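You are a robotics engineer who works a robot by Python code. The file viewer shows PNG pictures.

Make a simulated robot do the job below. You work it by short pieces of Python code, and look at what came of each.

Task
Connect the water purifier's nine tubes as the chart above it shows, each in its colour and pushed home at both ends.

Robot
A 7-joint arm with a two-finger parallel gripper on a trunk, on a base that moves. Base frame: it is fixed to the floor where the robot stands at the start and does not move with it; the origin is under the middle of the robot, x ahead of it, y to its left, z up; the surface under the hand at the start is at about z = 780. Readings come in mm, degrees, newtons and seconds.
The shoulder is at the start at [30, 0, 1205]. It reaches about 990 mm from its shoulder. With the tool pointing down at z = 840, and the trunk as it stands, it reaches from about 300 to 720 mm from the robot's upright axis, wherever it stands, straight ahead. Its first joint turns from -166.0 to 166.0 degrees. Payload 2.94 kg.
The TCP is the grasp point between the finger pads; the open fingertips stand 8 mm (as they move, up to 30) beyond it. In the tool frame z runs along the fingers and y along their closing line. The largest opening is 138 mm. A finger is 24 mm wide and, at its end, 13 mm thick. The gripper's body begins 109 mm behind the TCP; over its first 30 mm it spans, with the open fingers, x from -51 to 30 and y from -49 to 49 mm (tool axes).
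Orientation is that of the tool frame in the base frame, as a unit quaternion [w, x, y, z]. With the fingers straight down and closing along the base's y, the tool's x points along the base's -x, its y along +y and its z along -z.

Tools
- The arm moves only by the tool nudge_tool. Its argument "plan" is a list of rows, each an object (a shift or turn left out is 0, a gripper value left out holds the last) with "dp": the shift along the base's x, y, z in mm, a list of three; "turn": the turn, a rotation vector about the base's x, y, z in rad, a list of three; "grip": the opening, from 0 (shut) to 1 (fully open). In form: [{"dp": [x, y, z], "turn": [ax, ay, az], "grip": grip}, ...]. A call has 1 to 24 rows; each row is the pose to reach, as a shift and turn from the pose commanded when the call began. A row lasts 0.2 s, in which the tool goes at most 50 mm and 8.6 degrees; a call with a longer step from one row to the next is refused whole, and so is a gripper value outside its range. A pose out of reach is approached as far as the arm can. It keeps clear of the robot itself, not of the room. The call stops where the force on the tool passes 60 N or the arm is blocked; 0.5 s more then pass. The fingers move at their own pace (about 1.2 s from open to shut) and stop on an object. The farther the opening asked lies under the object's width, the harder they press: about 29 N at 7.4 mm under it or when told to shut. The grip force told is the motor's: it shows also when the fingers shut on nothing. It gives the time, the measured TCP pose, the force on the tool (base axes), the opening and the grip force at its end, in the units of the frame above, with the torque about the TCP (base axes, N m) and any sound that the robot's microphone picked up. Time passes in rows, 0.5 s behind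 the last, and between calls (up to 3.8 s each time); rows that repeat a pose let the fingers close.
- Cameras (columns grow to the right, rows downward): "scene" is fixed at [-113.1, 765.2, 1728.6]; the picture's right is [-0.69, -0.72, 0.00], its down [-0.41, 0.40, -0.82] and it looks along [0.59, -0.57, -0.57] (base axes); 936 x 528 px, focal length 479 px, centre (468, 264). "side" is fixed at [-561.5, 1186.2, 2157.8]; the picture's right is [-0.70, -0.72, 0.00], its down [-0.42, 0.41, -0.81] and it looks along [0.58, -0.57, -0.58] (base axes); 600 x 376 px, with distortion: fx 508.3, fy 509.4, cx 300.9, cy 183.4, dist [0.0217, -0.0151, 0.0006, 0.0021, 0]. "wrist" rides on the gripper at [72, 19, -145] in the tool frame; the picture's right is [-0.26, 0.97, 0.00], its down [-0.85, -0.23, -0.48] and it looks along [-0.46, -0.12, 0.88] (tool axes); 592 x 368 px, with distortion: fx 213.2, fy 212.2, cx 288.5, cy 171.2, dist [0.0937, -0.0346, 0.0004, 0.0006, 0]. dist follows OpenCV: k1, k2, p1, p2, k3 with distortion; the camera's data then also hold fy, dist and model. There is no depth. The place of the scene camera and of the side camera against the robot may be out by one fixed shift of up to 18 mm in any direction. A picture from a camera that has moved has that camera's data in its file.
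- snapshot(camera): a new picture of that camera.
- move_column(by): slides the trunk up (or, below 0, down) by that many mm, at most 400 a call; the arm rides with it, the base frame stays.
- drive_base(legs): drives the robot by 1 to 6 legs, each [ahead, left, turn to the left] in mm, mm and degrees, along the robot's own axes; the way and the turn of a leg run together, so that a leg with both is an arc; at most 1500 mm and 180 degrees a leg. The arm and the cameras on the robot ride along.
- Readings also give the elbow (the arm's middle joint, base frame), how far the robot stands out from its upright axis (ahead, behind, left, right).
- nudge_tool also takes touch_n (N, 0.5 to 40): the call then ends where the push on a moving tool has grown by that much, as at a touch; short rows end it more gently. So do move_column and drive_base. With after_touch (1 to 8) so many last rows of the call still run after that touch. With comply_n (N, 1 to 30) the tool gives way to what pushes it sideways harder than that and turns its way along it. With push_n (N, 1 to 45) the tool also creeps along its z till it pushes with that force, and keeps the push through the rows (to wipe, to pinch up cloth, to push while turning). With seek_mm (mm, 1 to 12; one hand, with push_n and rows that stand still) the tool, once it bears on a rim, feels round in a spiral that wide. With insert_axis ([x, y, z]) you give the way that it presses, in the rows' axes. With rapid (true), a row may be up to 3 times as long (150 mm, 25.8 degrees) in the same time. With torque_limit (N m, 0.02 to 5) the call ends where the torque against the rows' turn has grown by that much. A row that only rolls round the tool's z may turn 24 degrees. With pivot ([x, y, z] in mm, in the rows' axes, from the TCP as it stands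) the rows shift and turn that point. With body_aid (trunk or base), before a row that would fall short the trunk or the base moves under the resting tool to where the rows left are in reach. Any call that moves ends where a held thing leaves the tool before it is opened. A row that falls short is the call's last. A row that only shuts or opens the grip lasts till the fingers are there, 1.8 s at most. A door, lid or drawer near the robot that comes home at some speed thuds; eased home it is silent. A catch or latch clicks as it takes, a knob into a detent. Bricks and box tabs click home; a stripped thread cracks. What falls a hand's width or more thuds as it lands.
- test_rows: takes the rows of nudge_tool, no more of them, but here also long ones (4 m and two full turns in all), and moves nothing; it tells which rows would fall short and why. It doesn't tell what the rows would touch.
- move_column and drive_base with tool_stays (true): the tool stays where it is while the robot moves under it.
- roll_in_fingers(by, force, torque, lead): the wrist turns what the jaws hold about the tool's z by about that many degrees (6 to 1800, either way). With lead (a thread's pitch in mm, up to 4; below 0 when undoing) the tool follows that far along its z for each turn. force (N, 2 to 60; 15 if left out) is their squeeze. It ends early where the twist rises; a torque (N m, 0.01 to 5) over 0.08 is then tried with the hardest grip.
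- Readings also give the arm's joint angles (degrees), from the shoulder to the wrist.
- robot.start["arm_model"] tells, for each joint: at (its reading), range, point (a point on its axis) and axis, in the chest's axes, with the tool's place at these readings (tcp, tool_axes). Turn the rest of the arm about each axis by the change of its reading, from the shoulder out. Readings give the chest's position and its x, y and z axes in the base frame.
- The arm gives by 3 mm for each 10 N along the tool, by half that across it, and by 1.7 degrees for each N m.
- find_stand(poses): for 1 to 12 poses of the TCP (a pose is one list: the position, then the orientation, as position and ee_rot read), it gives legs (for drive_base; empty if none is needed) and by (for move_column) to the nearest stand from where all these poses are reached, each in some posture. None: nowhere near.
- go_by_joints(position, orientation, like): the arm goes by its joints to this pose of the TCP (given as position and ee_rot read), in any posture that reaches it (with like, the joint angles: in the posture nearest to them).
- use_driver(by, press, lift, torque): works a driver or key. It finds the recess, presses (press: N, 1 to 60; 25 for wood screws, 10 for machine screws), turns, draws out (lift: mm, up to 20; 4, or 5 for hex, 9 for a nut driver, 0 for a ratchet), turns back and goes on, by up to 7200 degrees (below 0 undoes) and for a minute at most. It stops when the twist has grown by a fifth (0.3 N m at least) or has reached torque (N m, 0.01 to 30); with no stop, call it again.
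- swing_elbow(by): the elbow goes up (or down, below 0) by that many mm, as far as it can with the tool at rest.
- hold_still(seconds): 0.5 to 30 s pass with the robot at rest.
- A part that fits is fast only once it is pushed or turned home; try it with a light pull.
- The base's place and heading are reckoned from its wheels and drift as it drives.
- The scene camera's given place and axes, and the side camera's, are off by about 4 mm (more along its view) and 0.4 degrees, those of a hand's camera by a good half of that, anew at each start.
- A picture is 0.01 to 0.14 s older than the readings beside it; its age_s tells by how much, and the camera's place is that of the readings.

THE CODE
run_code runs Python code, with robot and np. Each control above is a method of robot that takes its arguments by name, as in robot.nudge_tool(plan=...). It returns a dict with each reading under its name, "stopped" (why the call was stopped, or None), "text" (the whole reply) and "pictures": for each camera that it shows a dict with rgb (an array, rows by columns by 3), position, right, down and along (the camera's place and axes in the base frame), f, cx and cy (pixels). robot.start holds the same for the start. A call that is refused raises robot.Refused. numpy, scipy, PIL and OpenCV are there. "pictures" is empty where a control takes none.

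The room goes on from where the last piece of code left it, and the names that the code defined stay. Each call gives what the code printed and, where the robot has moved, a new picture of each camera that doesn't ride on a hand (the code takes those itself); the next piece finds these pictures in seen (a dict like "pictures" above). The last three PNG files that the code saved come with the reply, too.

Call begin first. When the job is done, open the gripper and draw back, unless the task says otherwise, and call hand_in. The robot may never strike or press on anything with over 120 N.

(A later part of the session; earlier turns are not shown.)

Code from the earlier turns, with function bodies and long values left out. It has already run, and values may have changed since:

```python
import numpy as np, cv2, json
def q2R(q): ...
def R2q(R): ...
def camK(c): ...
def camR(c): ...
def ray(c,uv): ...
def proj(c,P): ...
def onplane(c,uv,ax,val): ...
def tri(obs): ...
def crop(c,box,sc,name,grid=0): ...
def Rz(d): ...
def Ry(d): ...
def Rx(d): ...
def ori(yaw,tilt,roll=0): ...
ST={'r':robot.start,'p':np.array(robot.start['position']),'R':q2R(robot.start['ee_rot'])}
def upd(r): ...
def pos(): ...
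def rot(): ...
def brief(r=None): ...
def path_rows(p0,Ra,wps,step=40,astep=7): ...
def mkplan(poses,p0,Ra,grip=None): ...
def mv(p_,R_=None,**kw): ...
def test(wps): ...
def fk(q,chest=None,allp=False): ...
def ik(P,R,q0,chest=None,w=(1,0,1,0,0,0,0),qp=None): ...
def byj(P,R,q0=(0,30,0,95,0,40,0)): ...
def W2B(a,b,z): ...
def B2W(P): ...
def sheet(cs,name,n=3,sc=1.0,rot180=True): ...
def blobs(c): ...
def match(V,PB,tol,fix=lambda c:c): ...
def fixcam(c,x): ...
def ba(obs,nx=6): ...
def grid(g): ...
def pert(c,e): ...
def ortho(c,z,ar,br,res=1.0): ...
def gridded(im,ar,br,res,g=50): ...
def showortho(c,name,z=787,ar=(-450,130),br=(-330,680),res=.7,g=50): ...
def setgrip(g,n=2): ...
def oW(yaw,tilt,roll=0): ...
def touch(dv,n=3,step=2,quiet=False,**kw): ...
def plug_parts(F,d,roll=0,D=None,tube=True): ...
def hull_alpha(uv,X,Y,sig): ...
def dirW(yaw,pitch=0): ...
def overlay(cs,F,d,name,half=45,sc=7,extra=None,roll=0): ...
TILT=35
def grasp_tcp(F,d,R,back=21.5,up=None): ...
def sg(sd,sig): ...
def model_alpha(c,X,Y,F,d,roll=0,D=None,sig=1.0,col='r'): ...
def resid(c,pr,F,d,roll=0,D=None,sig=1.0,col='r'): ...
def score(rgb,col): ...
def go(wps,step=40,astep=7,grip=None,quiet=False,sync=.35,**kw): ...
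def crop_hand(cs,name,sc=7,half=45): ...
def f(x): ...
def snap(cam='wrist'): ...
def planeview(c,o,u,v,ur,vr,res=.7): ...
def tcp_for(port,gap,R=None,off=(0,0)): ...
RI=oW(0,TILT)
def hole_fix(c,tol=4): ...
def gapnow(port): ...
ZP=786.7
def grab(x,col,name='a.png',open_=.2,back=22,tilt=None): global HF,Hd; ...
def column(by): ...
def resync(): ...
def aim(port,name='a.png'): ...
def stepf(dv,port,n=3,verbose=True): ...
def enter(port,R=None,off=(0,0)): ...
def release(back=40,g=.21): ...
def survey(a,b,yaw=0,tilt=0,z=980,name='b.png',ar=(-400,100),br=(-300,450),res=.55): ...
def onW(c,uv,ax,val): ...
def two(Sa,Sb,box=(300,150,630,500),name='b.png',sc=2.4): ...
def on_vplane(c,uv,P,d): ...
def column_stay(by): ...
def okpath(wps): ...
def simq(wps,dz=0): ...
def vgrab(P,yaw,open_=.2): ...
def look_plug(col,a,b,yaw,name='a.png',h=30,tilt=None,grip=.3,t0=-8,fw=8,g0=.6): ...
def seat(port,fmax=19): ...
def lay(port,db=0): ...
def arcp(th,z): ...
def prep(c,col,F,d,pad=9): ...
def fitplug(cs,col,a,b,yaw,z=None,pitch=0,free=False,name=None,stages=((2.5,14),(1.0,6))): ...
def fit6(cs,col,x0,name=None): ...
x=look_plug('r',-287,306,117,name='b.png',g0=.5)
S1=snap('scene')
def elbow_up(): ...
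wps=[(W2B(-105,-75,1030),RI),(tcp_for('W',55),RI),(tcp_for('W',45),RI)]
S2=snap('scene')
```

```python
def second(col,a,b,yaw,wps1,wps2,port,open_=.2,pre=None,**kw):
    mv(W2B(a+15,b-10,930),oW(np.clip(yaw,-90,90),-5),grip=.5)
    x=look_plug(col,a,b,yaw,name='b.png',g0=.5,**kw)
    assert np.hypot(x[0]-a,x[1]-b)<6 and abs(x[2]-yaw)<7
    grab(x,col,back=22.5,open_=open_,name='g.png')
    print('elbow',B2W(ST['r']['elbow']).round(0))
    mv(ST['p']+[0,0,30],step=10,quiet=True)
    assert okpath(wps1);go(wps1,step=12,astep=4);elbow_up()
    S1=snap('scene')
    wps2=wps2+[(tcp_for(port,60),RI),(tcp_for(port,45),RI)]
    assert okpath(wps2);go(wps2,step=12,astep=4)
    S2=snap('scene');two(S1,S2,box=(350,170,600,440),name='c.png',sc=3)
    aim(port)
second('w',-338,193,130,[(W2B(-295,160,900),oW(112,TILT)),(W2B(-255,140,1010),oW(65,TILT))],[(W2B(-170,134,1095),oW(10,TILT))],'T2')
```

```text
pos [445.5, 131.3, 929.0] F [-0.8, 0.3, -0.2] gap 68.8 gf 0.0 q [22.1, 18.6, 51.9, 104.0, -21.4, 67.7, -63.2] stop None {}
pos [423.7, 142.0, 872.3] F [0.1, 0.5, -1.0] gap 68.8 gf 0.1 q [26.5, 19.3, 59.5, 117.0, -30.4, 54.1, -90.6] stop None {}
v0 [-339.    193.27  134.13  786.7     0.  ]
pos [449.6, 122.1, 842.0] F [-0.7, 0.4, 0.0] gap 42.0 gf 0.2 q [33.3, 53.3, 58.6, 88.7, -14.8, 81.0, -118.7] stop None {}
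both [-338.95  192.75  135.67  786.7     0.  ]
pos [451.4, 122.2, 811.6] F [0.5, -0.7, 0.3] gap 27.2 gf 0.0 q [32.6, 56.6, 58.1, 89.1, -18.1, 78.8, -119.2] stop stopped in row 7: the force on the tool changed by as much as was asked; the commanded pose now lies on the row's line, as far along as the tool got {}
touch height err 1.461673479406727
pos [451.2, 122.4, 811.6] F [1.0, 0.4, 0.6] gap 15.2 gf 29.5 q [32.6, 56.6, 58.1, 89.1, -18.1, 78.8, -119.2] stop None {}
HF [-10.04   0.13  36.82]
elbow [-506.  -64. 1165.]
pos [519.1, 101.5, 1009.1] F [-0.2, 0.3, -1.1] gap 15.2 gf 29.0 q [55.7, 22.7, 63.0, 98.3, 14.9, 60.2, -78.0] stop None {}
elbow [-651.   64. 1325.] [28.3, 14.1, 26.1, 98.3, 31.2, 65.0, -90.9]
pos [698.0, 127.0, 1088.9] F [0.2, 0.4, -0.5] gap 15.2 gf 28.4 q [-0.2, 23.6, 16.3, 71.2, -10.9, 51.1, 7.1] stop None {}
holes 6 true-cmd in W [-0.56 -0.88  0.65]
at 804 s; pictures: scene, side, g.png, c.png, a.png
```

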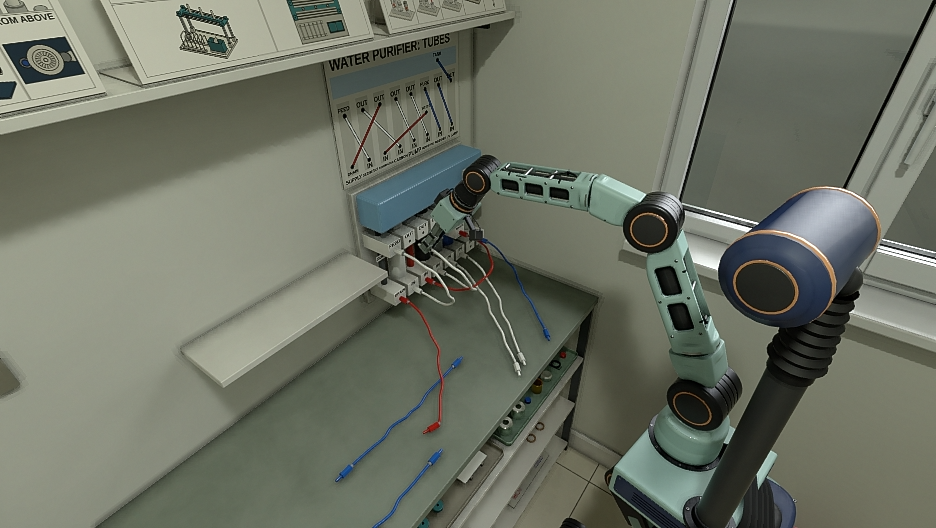

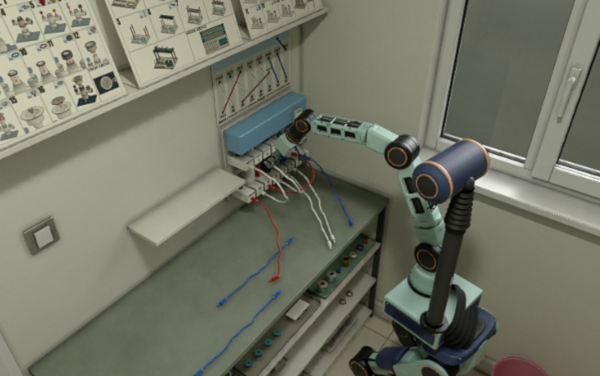

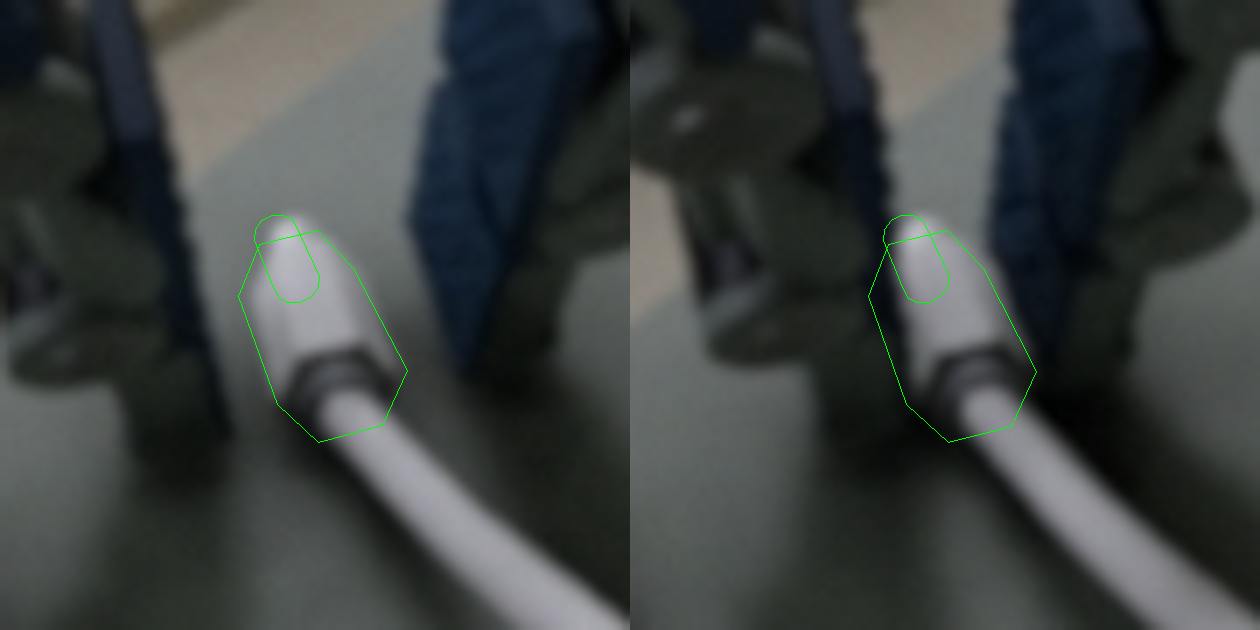

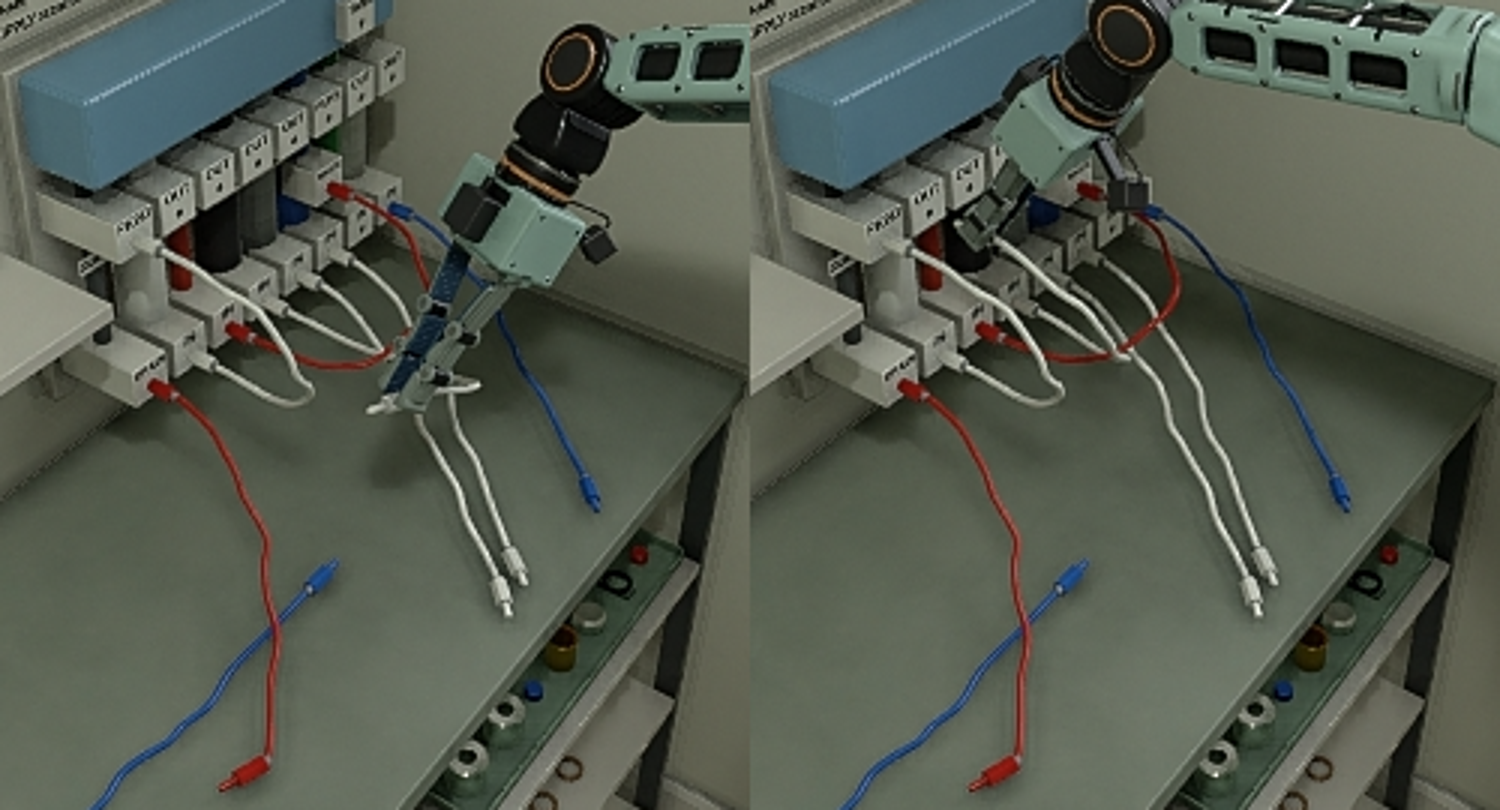

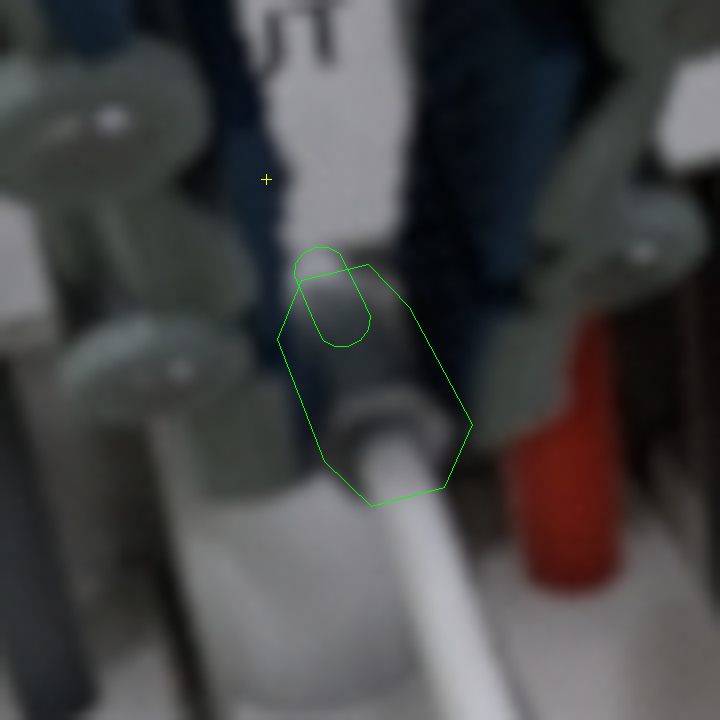

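```python
print(pos(), B2W(pos()))
ok=False
if enter('T2',off=(0,.2)):
    ok=seat('T2')
    print('seat',ok)
    if ok:
        release()
        crop_hand([ST['cr']],'a.png',6,70)
```

```text
[ 698.   127.  1088.9] [ -74.09  133.9  1088.9 ]
first touch [-9.4   1.08 -0.91] [-0.31 -0.05 -1.  ] True
push -9.0/5 -5.5/3 -5.0/7 -3.9/10 -3.3/12 -2.9/13 1.9/11* 2.0/15 2.1/19 2.2/22 side [-0.1 -0.8] gap 15.2
pull 6.5 N [ 2.2 -0.6 -1. ] [ 1.1 -0.5 -0.3] heard ['snap'] holds True
seat True
pos [720.3, 132.8, 1118.8] F [-0.1, -0.1, 0.2] gap 28.9 gf 0.0 q [-2.0, 28.6, 15.8, 58.4, -11.2, 58.9, 6.4] stop None {}
at 821 s; pictures: scene, side, a.png
```

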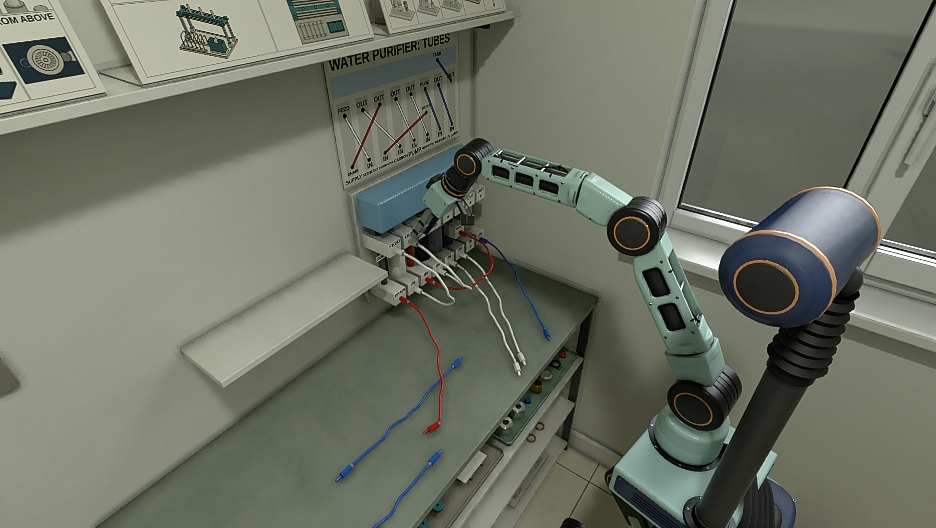

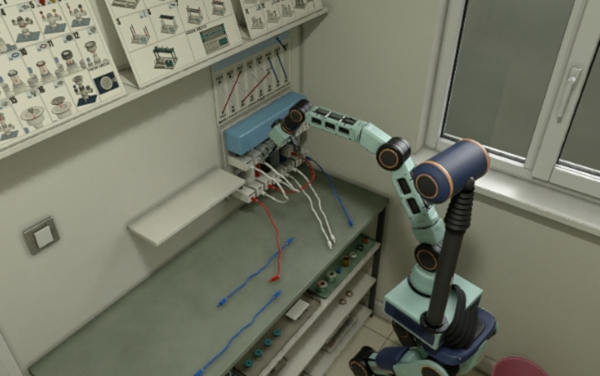

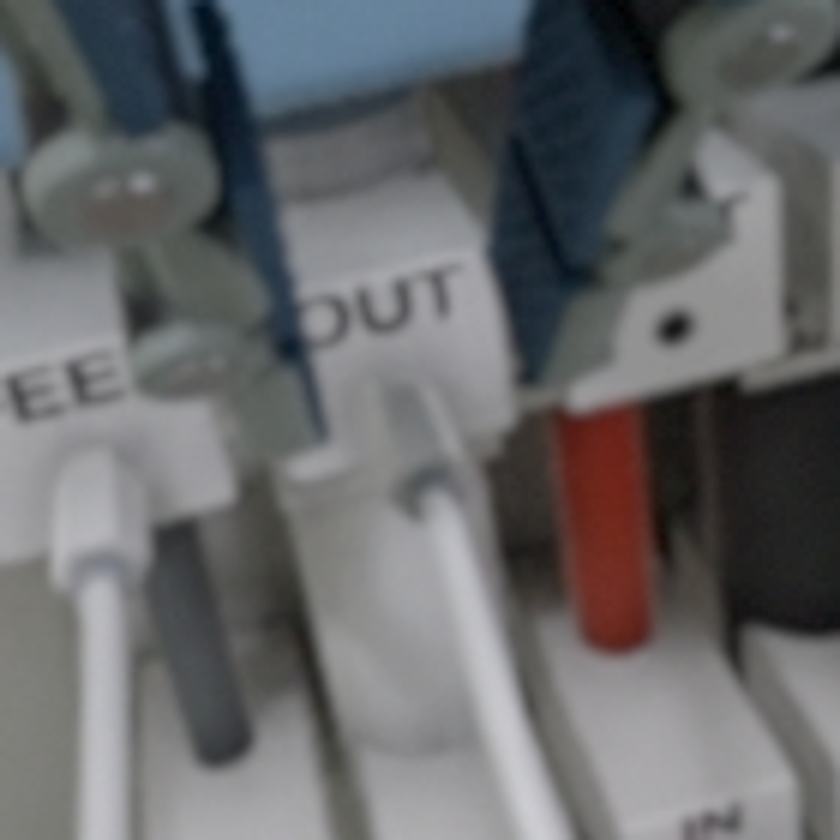

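```python
import inspect
mv(W2B(-150,134,1150),RI)
print(brief() if False else '', ST['r'].keys())
```

```text
pos [623.0, 113.2, 1147.2] F [0.2, 0.2, 0.8] gap 28.9 gf 0.1 q [2.7, 10.3, 16.6, 79.5, -5.6, 55.3, 4.6] stop None {}
 dict_keys(['stopped', 'text', 'clock', 'position', 'ee_rot', 'force', 'torque', 'finger_gap', 'gripper_force', 'joint angles', 'elbow', "joints allow a turn about the tool's z of", 'trunk travel left (down, up)', 'robot x, y, heading', 'stands out', 'chest position', 'chest axes', 'pictures'])
at 822 s; pictures: scene, side
```

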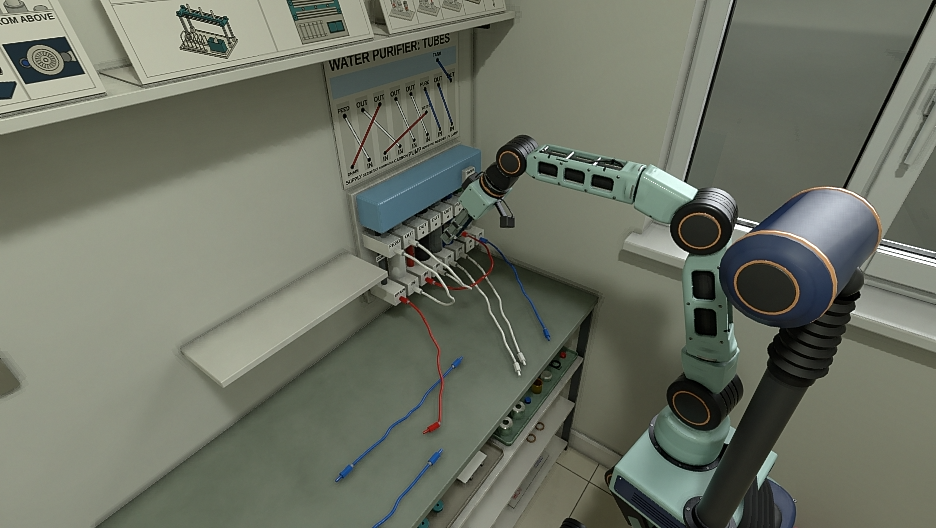

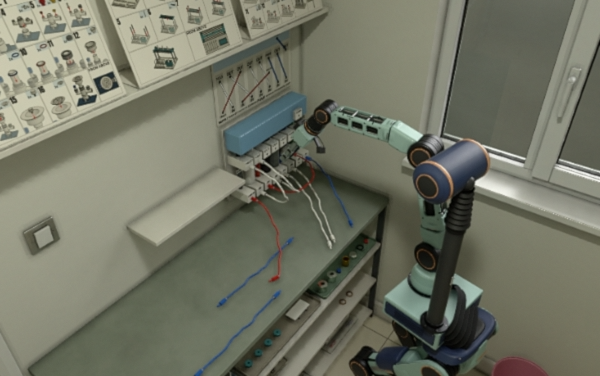

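```python
mv(W2B(-280,200,1100),oW(0,15))
c=survey(-300,280,0,-5,z=980,br=(-100,650),ar=(-400,0))
from PIL import Image
Image.fromarray(c['rgb']).resize((1184,736),Image.LANCZOS).save('a.png')
print(B2W(ST['r']['elbow']))
```

```text
pos [483.7, 155.9, 1100.8] F [0.4, -0.8, 0.8] gap 28.9 gf 0.0 q [-2.3, 4.2, 19.4, 87.9, -4.4, 73.4, 11.8] stop None {}
pos [449.4, 230.3, 980.7] F [-0.2, -0.4, 0.4] gap 137.1 gf 0.0 q [-11.1, 21.0, 22.4, 85.5, -6.1, 79.8, 23.7] stop None {}
[-594.49  142.79 1309.5 ]
at 825 s; pictures: scene, side, b.png, a.png
```

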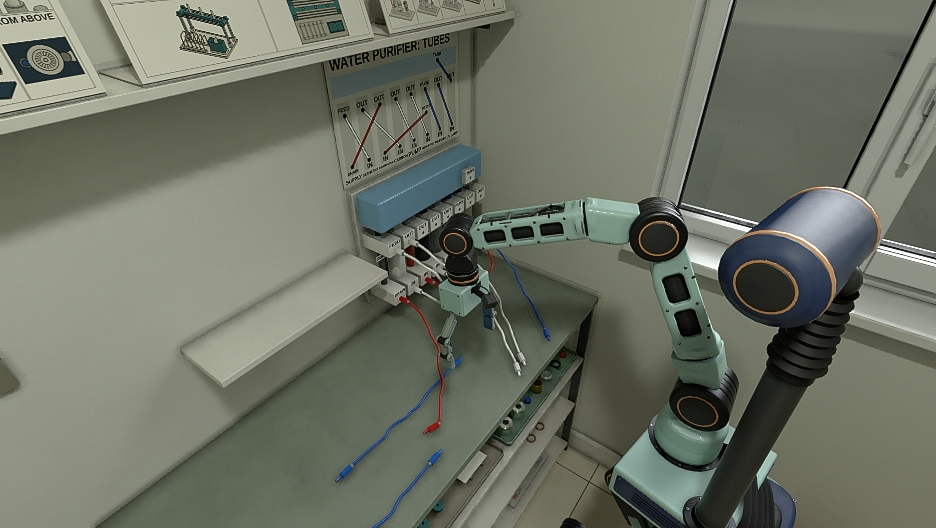

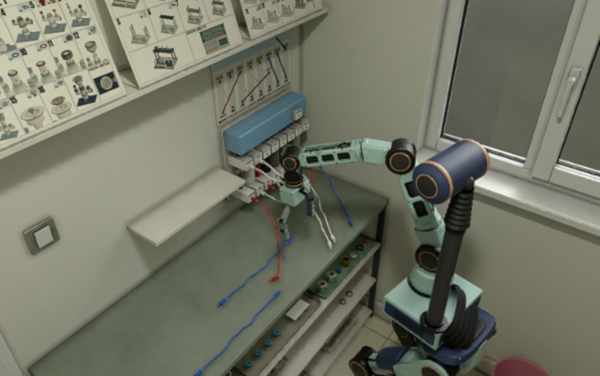

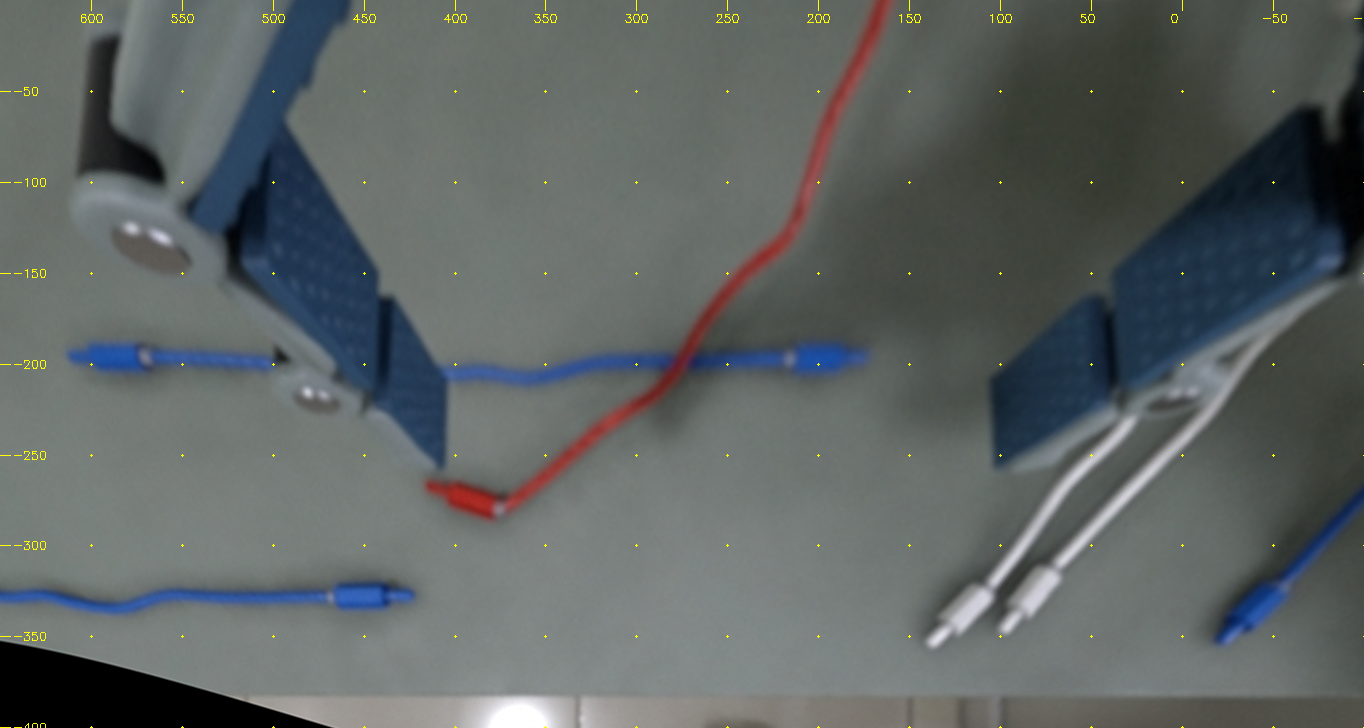

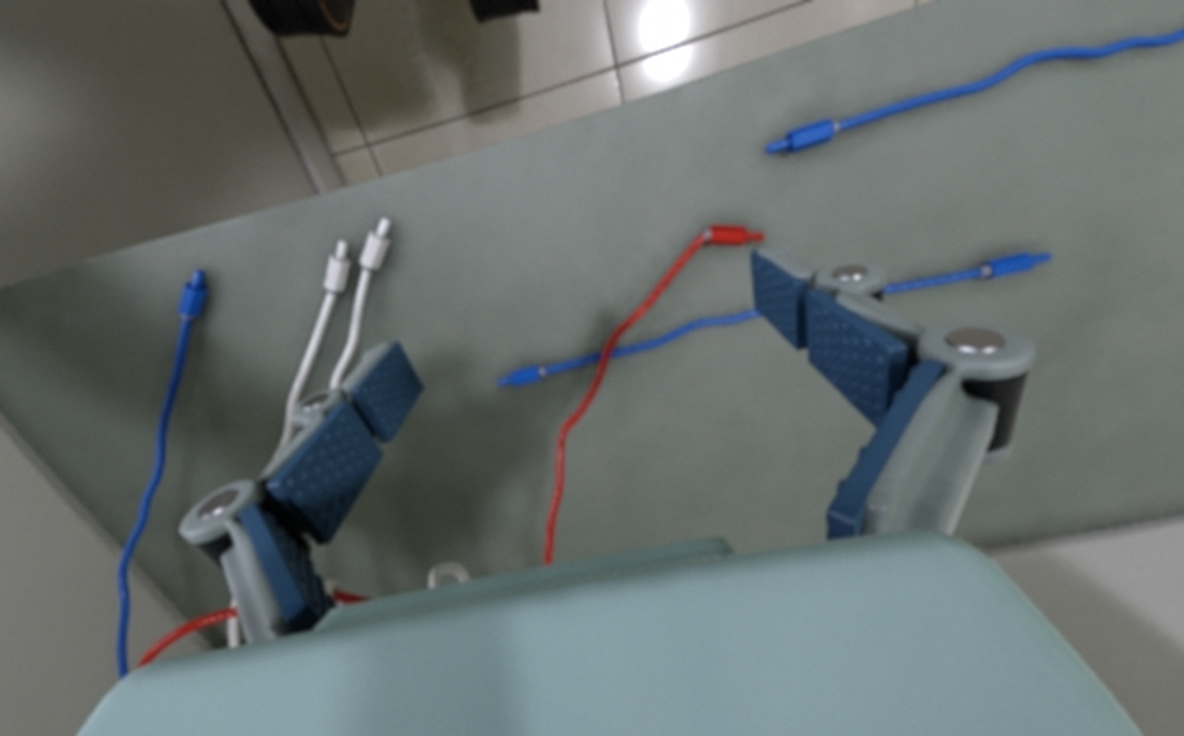

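```python
second('r',-271,403,72,[(W2B(-275,335,900),oW(62,35)),(W2B(-265,220,1020),oW(40,35))],[(W2B(-190,105,1105),oW(10,35))],'T3')
```

```text
pos [473.4, 349.8, 930.1] F [0.2, 0.2, -0.3] gap 68.9 gf 0.0 q [-19.7, 39.6, 35.5, 69.2, -24.7, 82.7, -28.2] stop None {}
pos [460.8, 362.4, 870.2] F [-0.7, -0.3, 0.5] gap 68.9 gf 0.1 q [-23.1, 43.3, 33.4, 72.9, -27.0, 77.9, -24.1] stop None {}
v0 [-270.76  403.11   76.34  786.7     0.  ]
pos [454.2, 329.4, 843.0] F [-0.8, 0.7, -0.5] gap 40.9 gf 0.0 q [22.3, 39.6, 58.8, 111.1, -5.4, 27.8, -58.3] stop None {}
both [-272.25  405.21   88.73  786.7     0.  ]
Traceback (most recent call last):
  File "code85", line 1, in <module>
    second('r',-271,403,72,[(W2B(-275,335,900),oW(62,35)),(W2B(-265,220,1020),oW(40,35))],[(W2B(-190,105,1105),oW(10,35))],'T3')
    ~~~~~~^^^^^^^^^^^^^^^^^^^^^^^^^^^^^^^^^^^^^^^^^^^^^^^^^^^^^^^^^^^^^^^^^^^^^^^^^^^^^^^^^^^^^^^^^^^^^^^^^^^^^^^^^^^^^^^^^^^^^^
  File "code81", line 5, in second
    assert np.hypot(x[0]-a,x[1]-b)<6 and abs(x[2]-yaw)<7
           ^^^^^^^^^^^^^^^^^^^^^^^^^^^^^^^^^^^^^^^^^^^^^
AssertionError
at 830 s; pictures: scene, side, b.png
```

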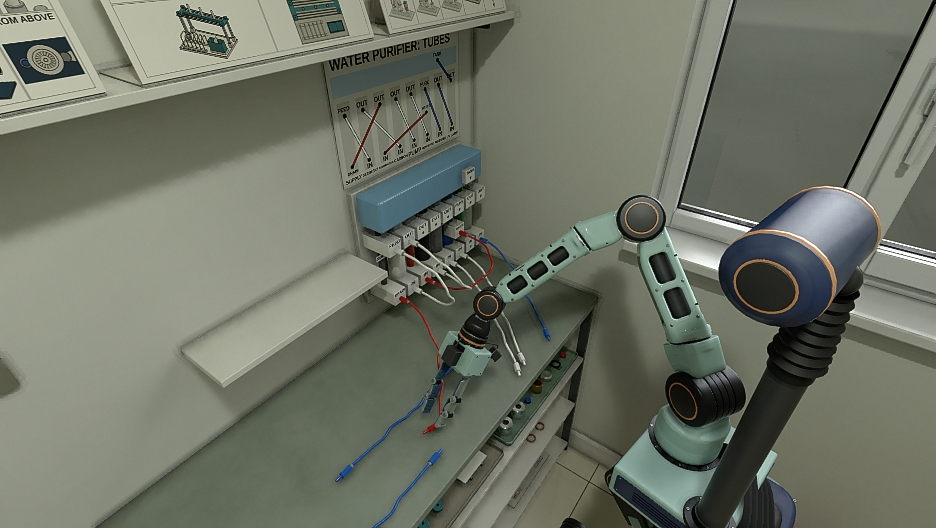

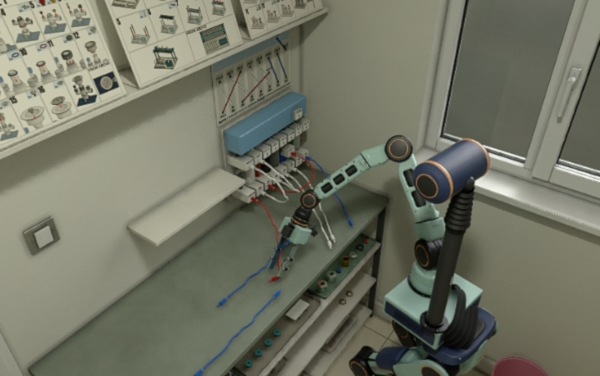

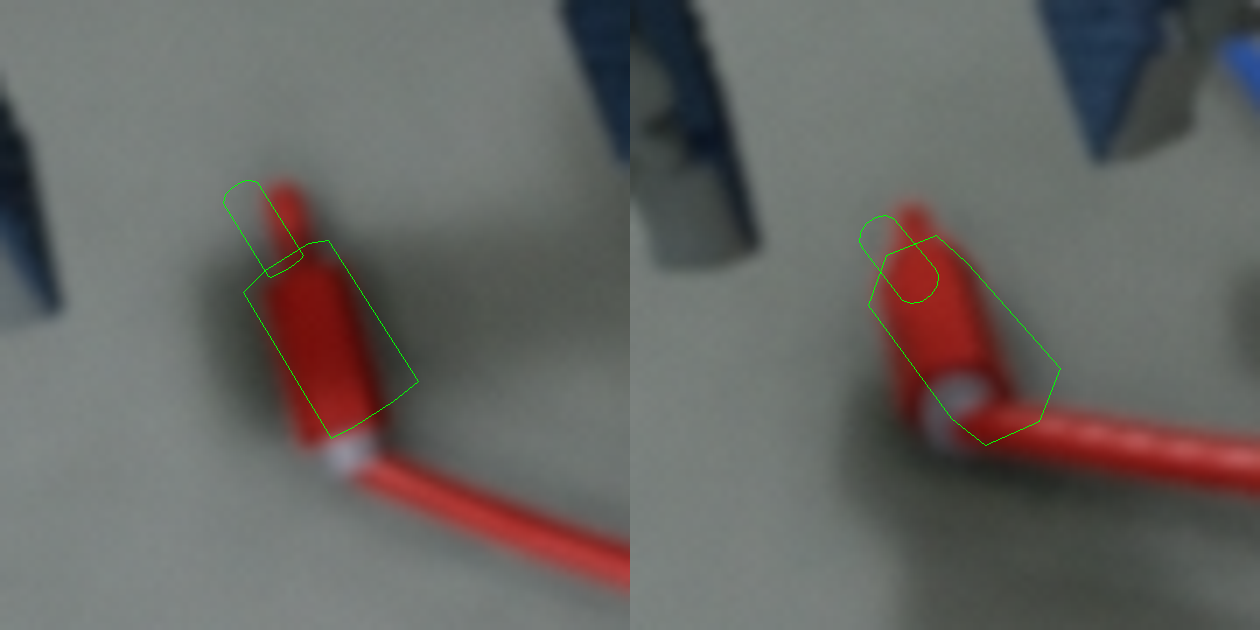

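```python
cs=ST['cs']
x=np.array([-271.5,401.5,71.5,ZP,0])
overlay(cs,W2B(x[0],x[1],ZP),dirW(x[2]),'a.png')
showortho(cs[0],'b.png',z=ZP,ar=(-320,-220),br=(330,450),res=.15)
```

```text
at 830 s; pictures: a.png, b.png
```

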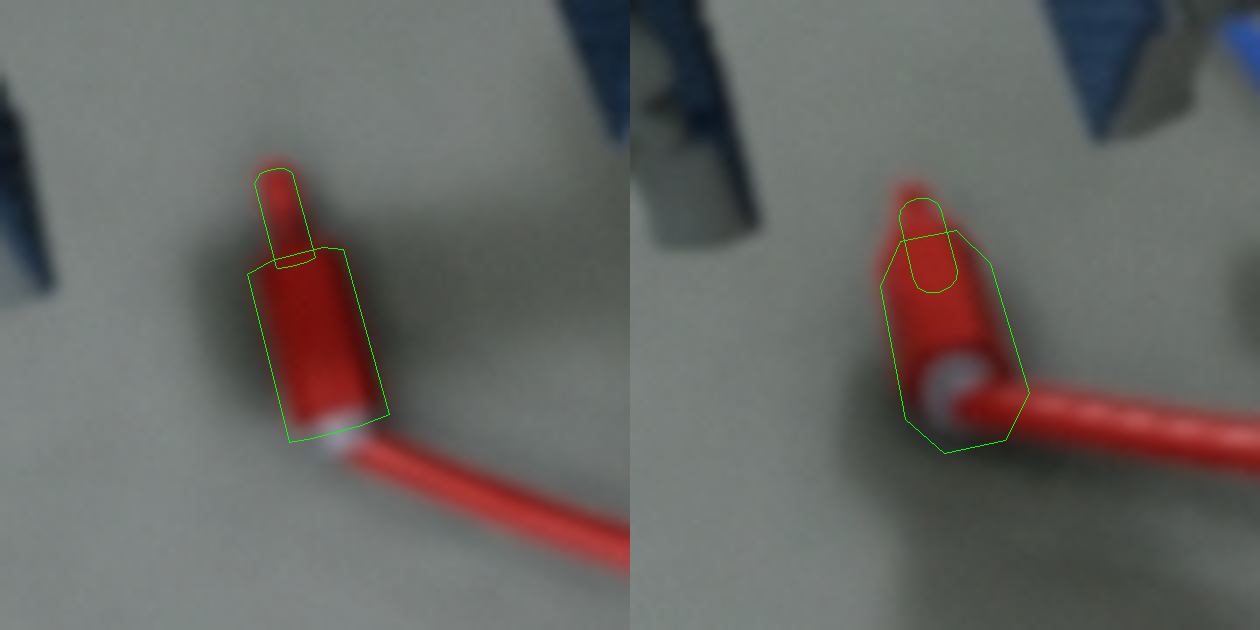

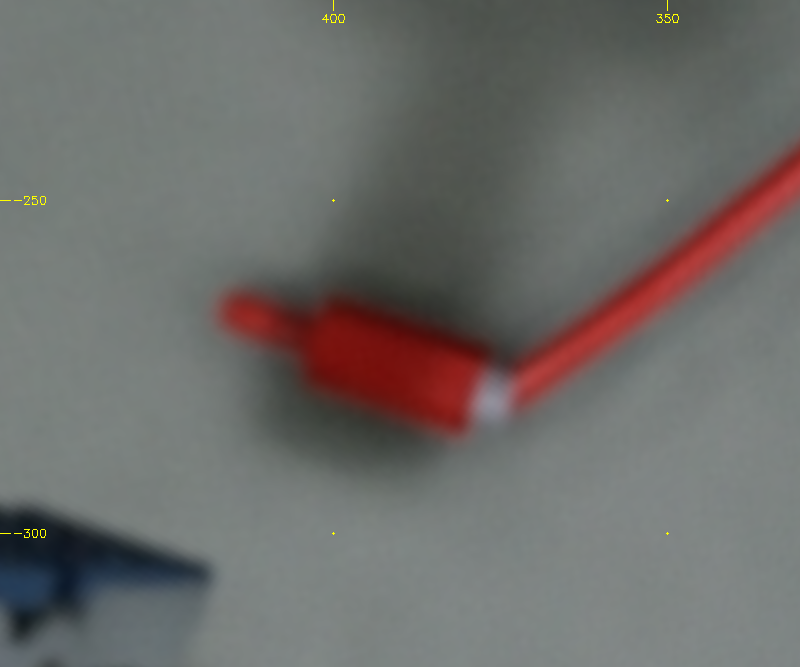

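```python
x=np.array([-271.5,403,71.8,ZP,0])
grab(x,'r',back=22.5,open_=.19,name='g.png')
print(B2W(ST['r']['elbow']))
```

```text
pos [451.9, 329.4, 812.8] F [0.1, -0.8, 0.0] gap 26.2 gf 0.0 q [19.3, 40.1, 54.5, 114.7, -5.8, 19.9, -54.8] stop stopped in row 8: the force on the tool changed by as much as was asked; the commanded pose now lies on the row's line, as far along as the tool got {}
touch height err 2.6616734794066588
pos [452.1, 328.9, 812.3] F [0.5, -0.4, 0.3] gap 15.2 gf 29.0 q [19.4, 40.0, 54.5, 114.7, -5.7, 20.0, -54.8] stop None {}
HF [-9.92 -0.21 36.76]
[-527.01   25.64 1247.2 ]
at 836 s; pictures: scene, side, g.png
```

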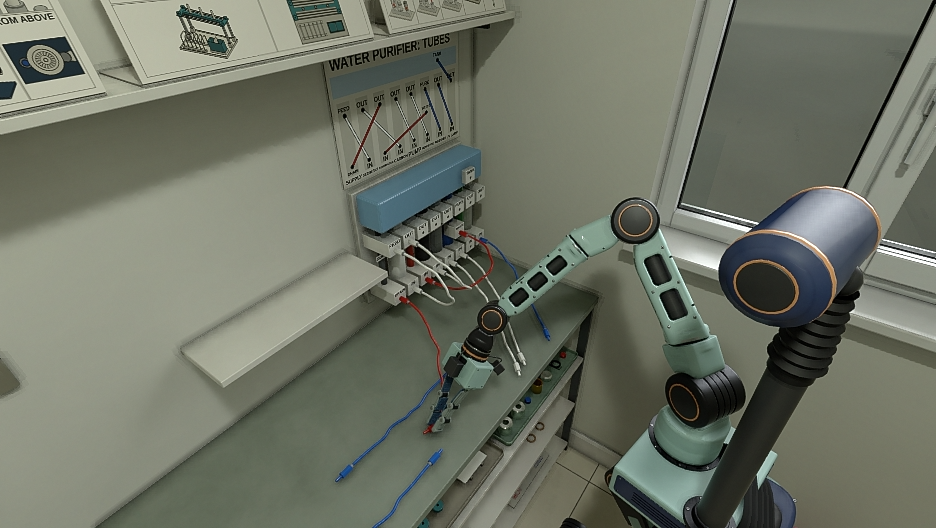

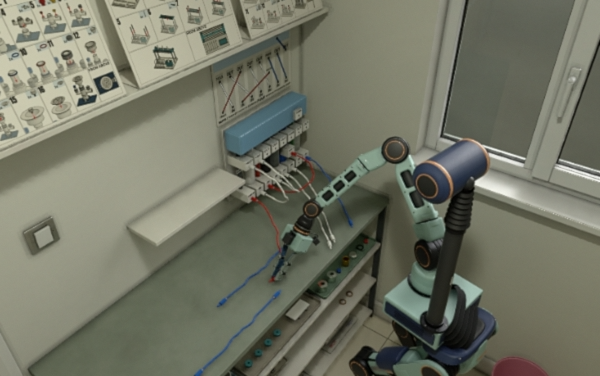

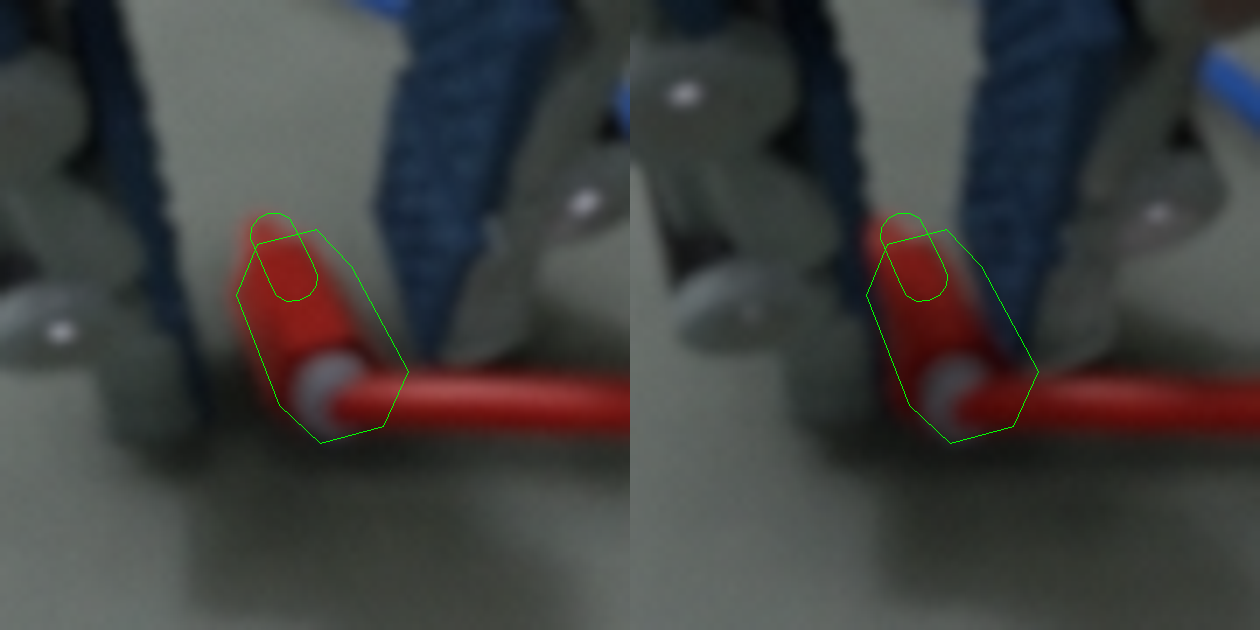

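```python
prev_ca=ST['ca']
def carry(wps1,wps2,port):
    mv(ST['p']+[0,0,30],step=10,quiet=True)
    assert okpath(wps1);go(wps1,step=12,astep=4);elbow_up()
    S1=snap('scene')
    wps2=wps2+[(tcp_for(port,60),RI),(tcp_for(port,45),RI)]
    assert okpath(wps2);go(wps2,step=12,astep=4)
    S2=snap('scene');two(S1,S2,box=(350,170,600,440),name='c.png',sc=3)
    aim(port)
carry([(W2B(-275,335,900),oW(62,35)),(W2B(-265,220,1020),oW(40,35))],[(W2B(-190,105,1105),oW(10,35))],'T3')
crop_hand([prev_ca,ST['ca']],'b.png',6,50)
```

```text
pos [496.9, 177.6, 1019.6] F [-0.1, -0.7, 0.2] gap 15.2 gf 29.0 q [79.3, 5.9, 92.3, 112.5, 23.2, 41.7, -52.6] stop None {}
elbow [-719.   92. 1342.] [79.2, 5.9, 92.2, 112.6, 23.2, 41.7, -52.6]
pos [707.2, 74.5, 1086.9] F [-0.3, -1.1, 0.3] gap 15.2 gf 28.8 q [25.2, 29.3, 48.4, 71.2, -28.5, 53.8, 12.1] stop None {}
holes 6 true-cmd in W [-1.22 -0.22  0.51]
at 847 s; pictures: scene, side, c.png, a.png, b.png
```

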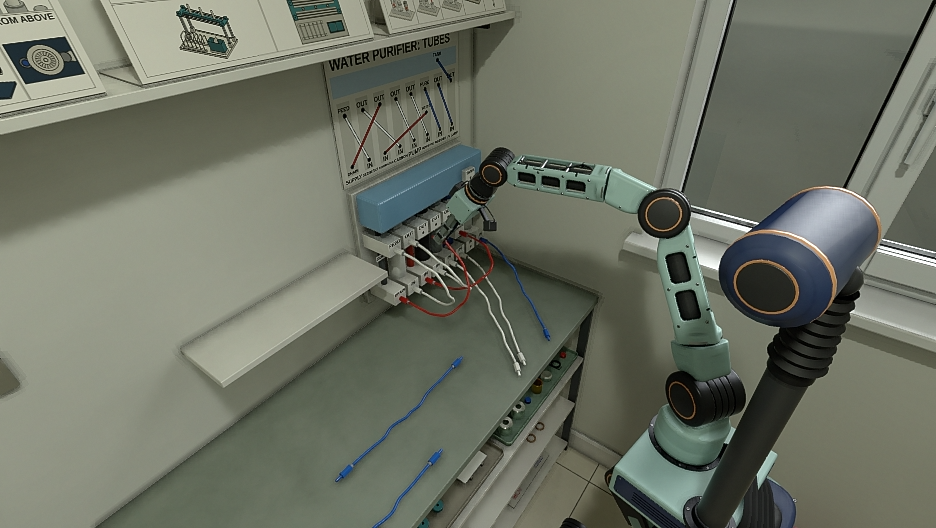

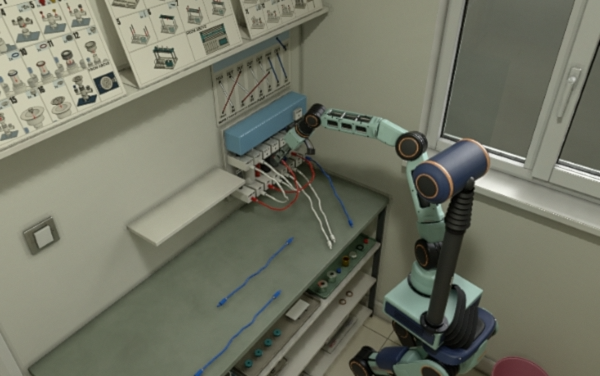

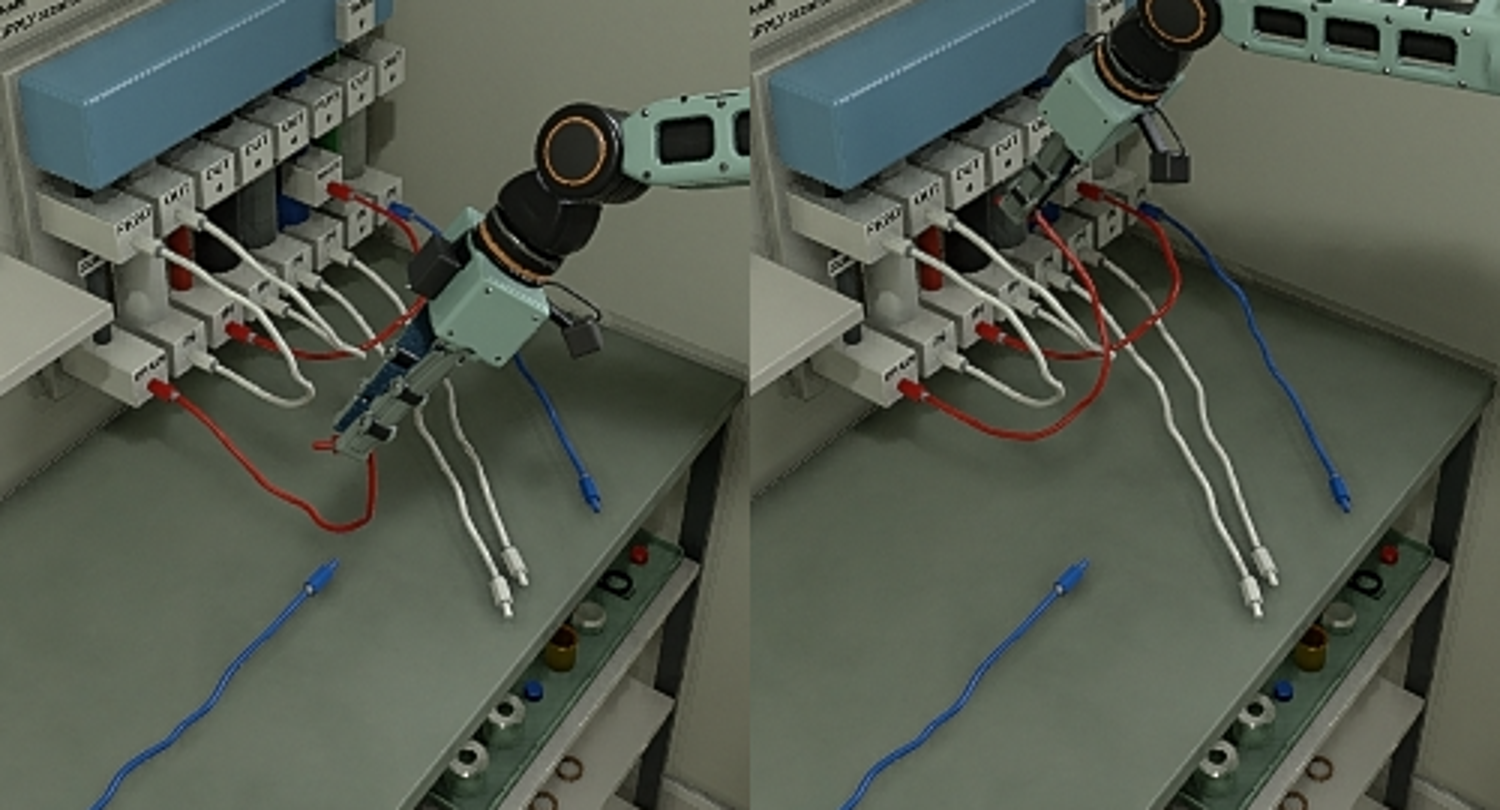

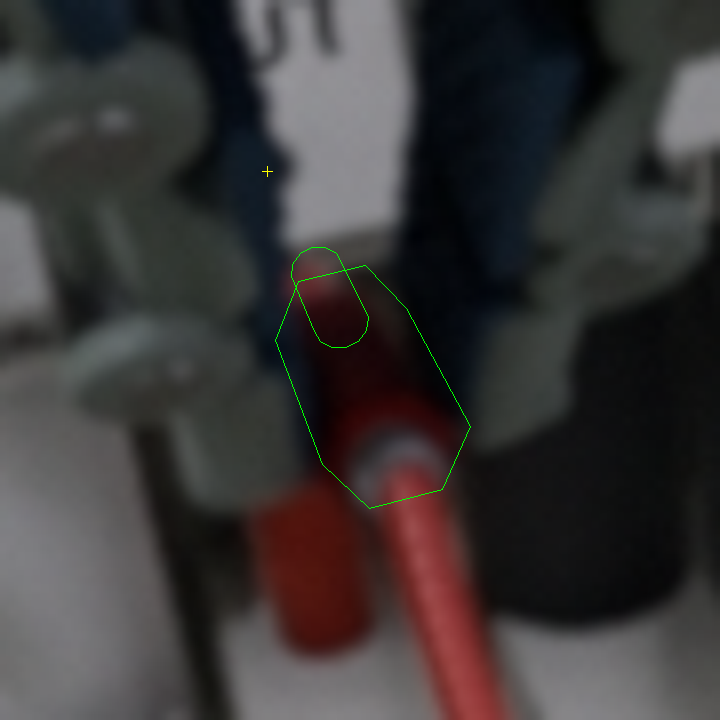

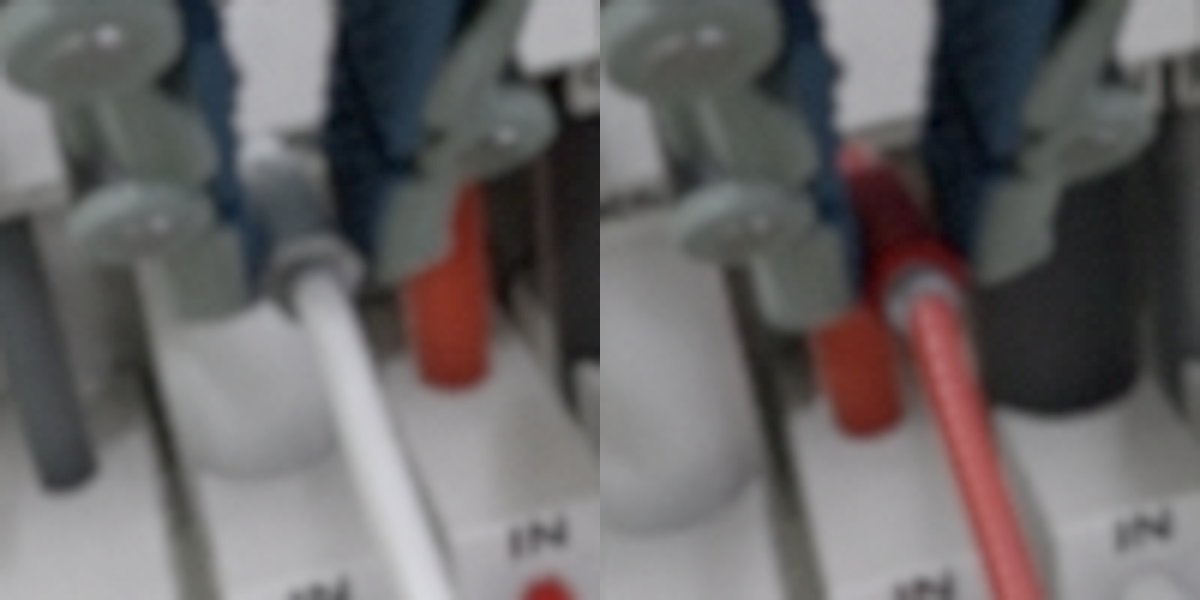

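```python
if enter('T3',off=(0,1.1)):
    ok=seat('T3'); print('seat',ok)
    if ok:
        release()
        crop_hand([ST['cr']],'a.png',6,70)
        mv(W2B(-150,81,1150),RI)
```

```text
first touch [-7.56 -1.05  0.63] [ 0.85 -2.08  0.8 ] True
push -7.5/4 -4.2/4 -3.7/7 -3.8/9 -1.2/12 0.9/12 3.3/11* 3.3/15 3.3/18 3.3/22 side [-1.4 -1.9] gap 15.2
pull 7.0 N [ 3.3 -0.9  0.8] [ 3.1 -0.2  0.2] heard ['snap'] holds True
seat True
pos [731.2, 78.7, 1120.2] F [0.6, -0.8, -0.6] gap 28.8 gf 0.2 q [18.4, 34.1, 45.7, 56.8, -29.3, 62.7, 9.6] stop None {}
pos [632.0, 61.2, 1148.8] F [0.0, -0.2, 0.3] gap 28.8 gf 0.1 q [37.9, 15.4, 54.3, 78.8, -15.8, 56.9, 5.8] stop None {}
at 866 s; pictures: scene, side, a.png
```

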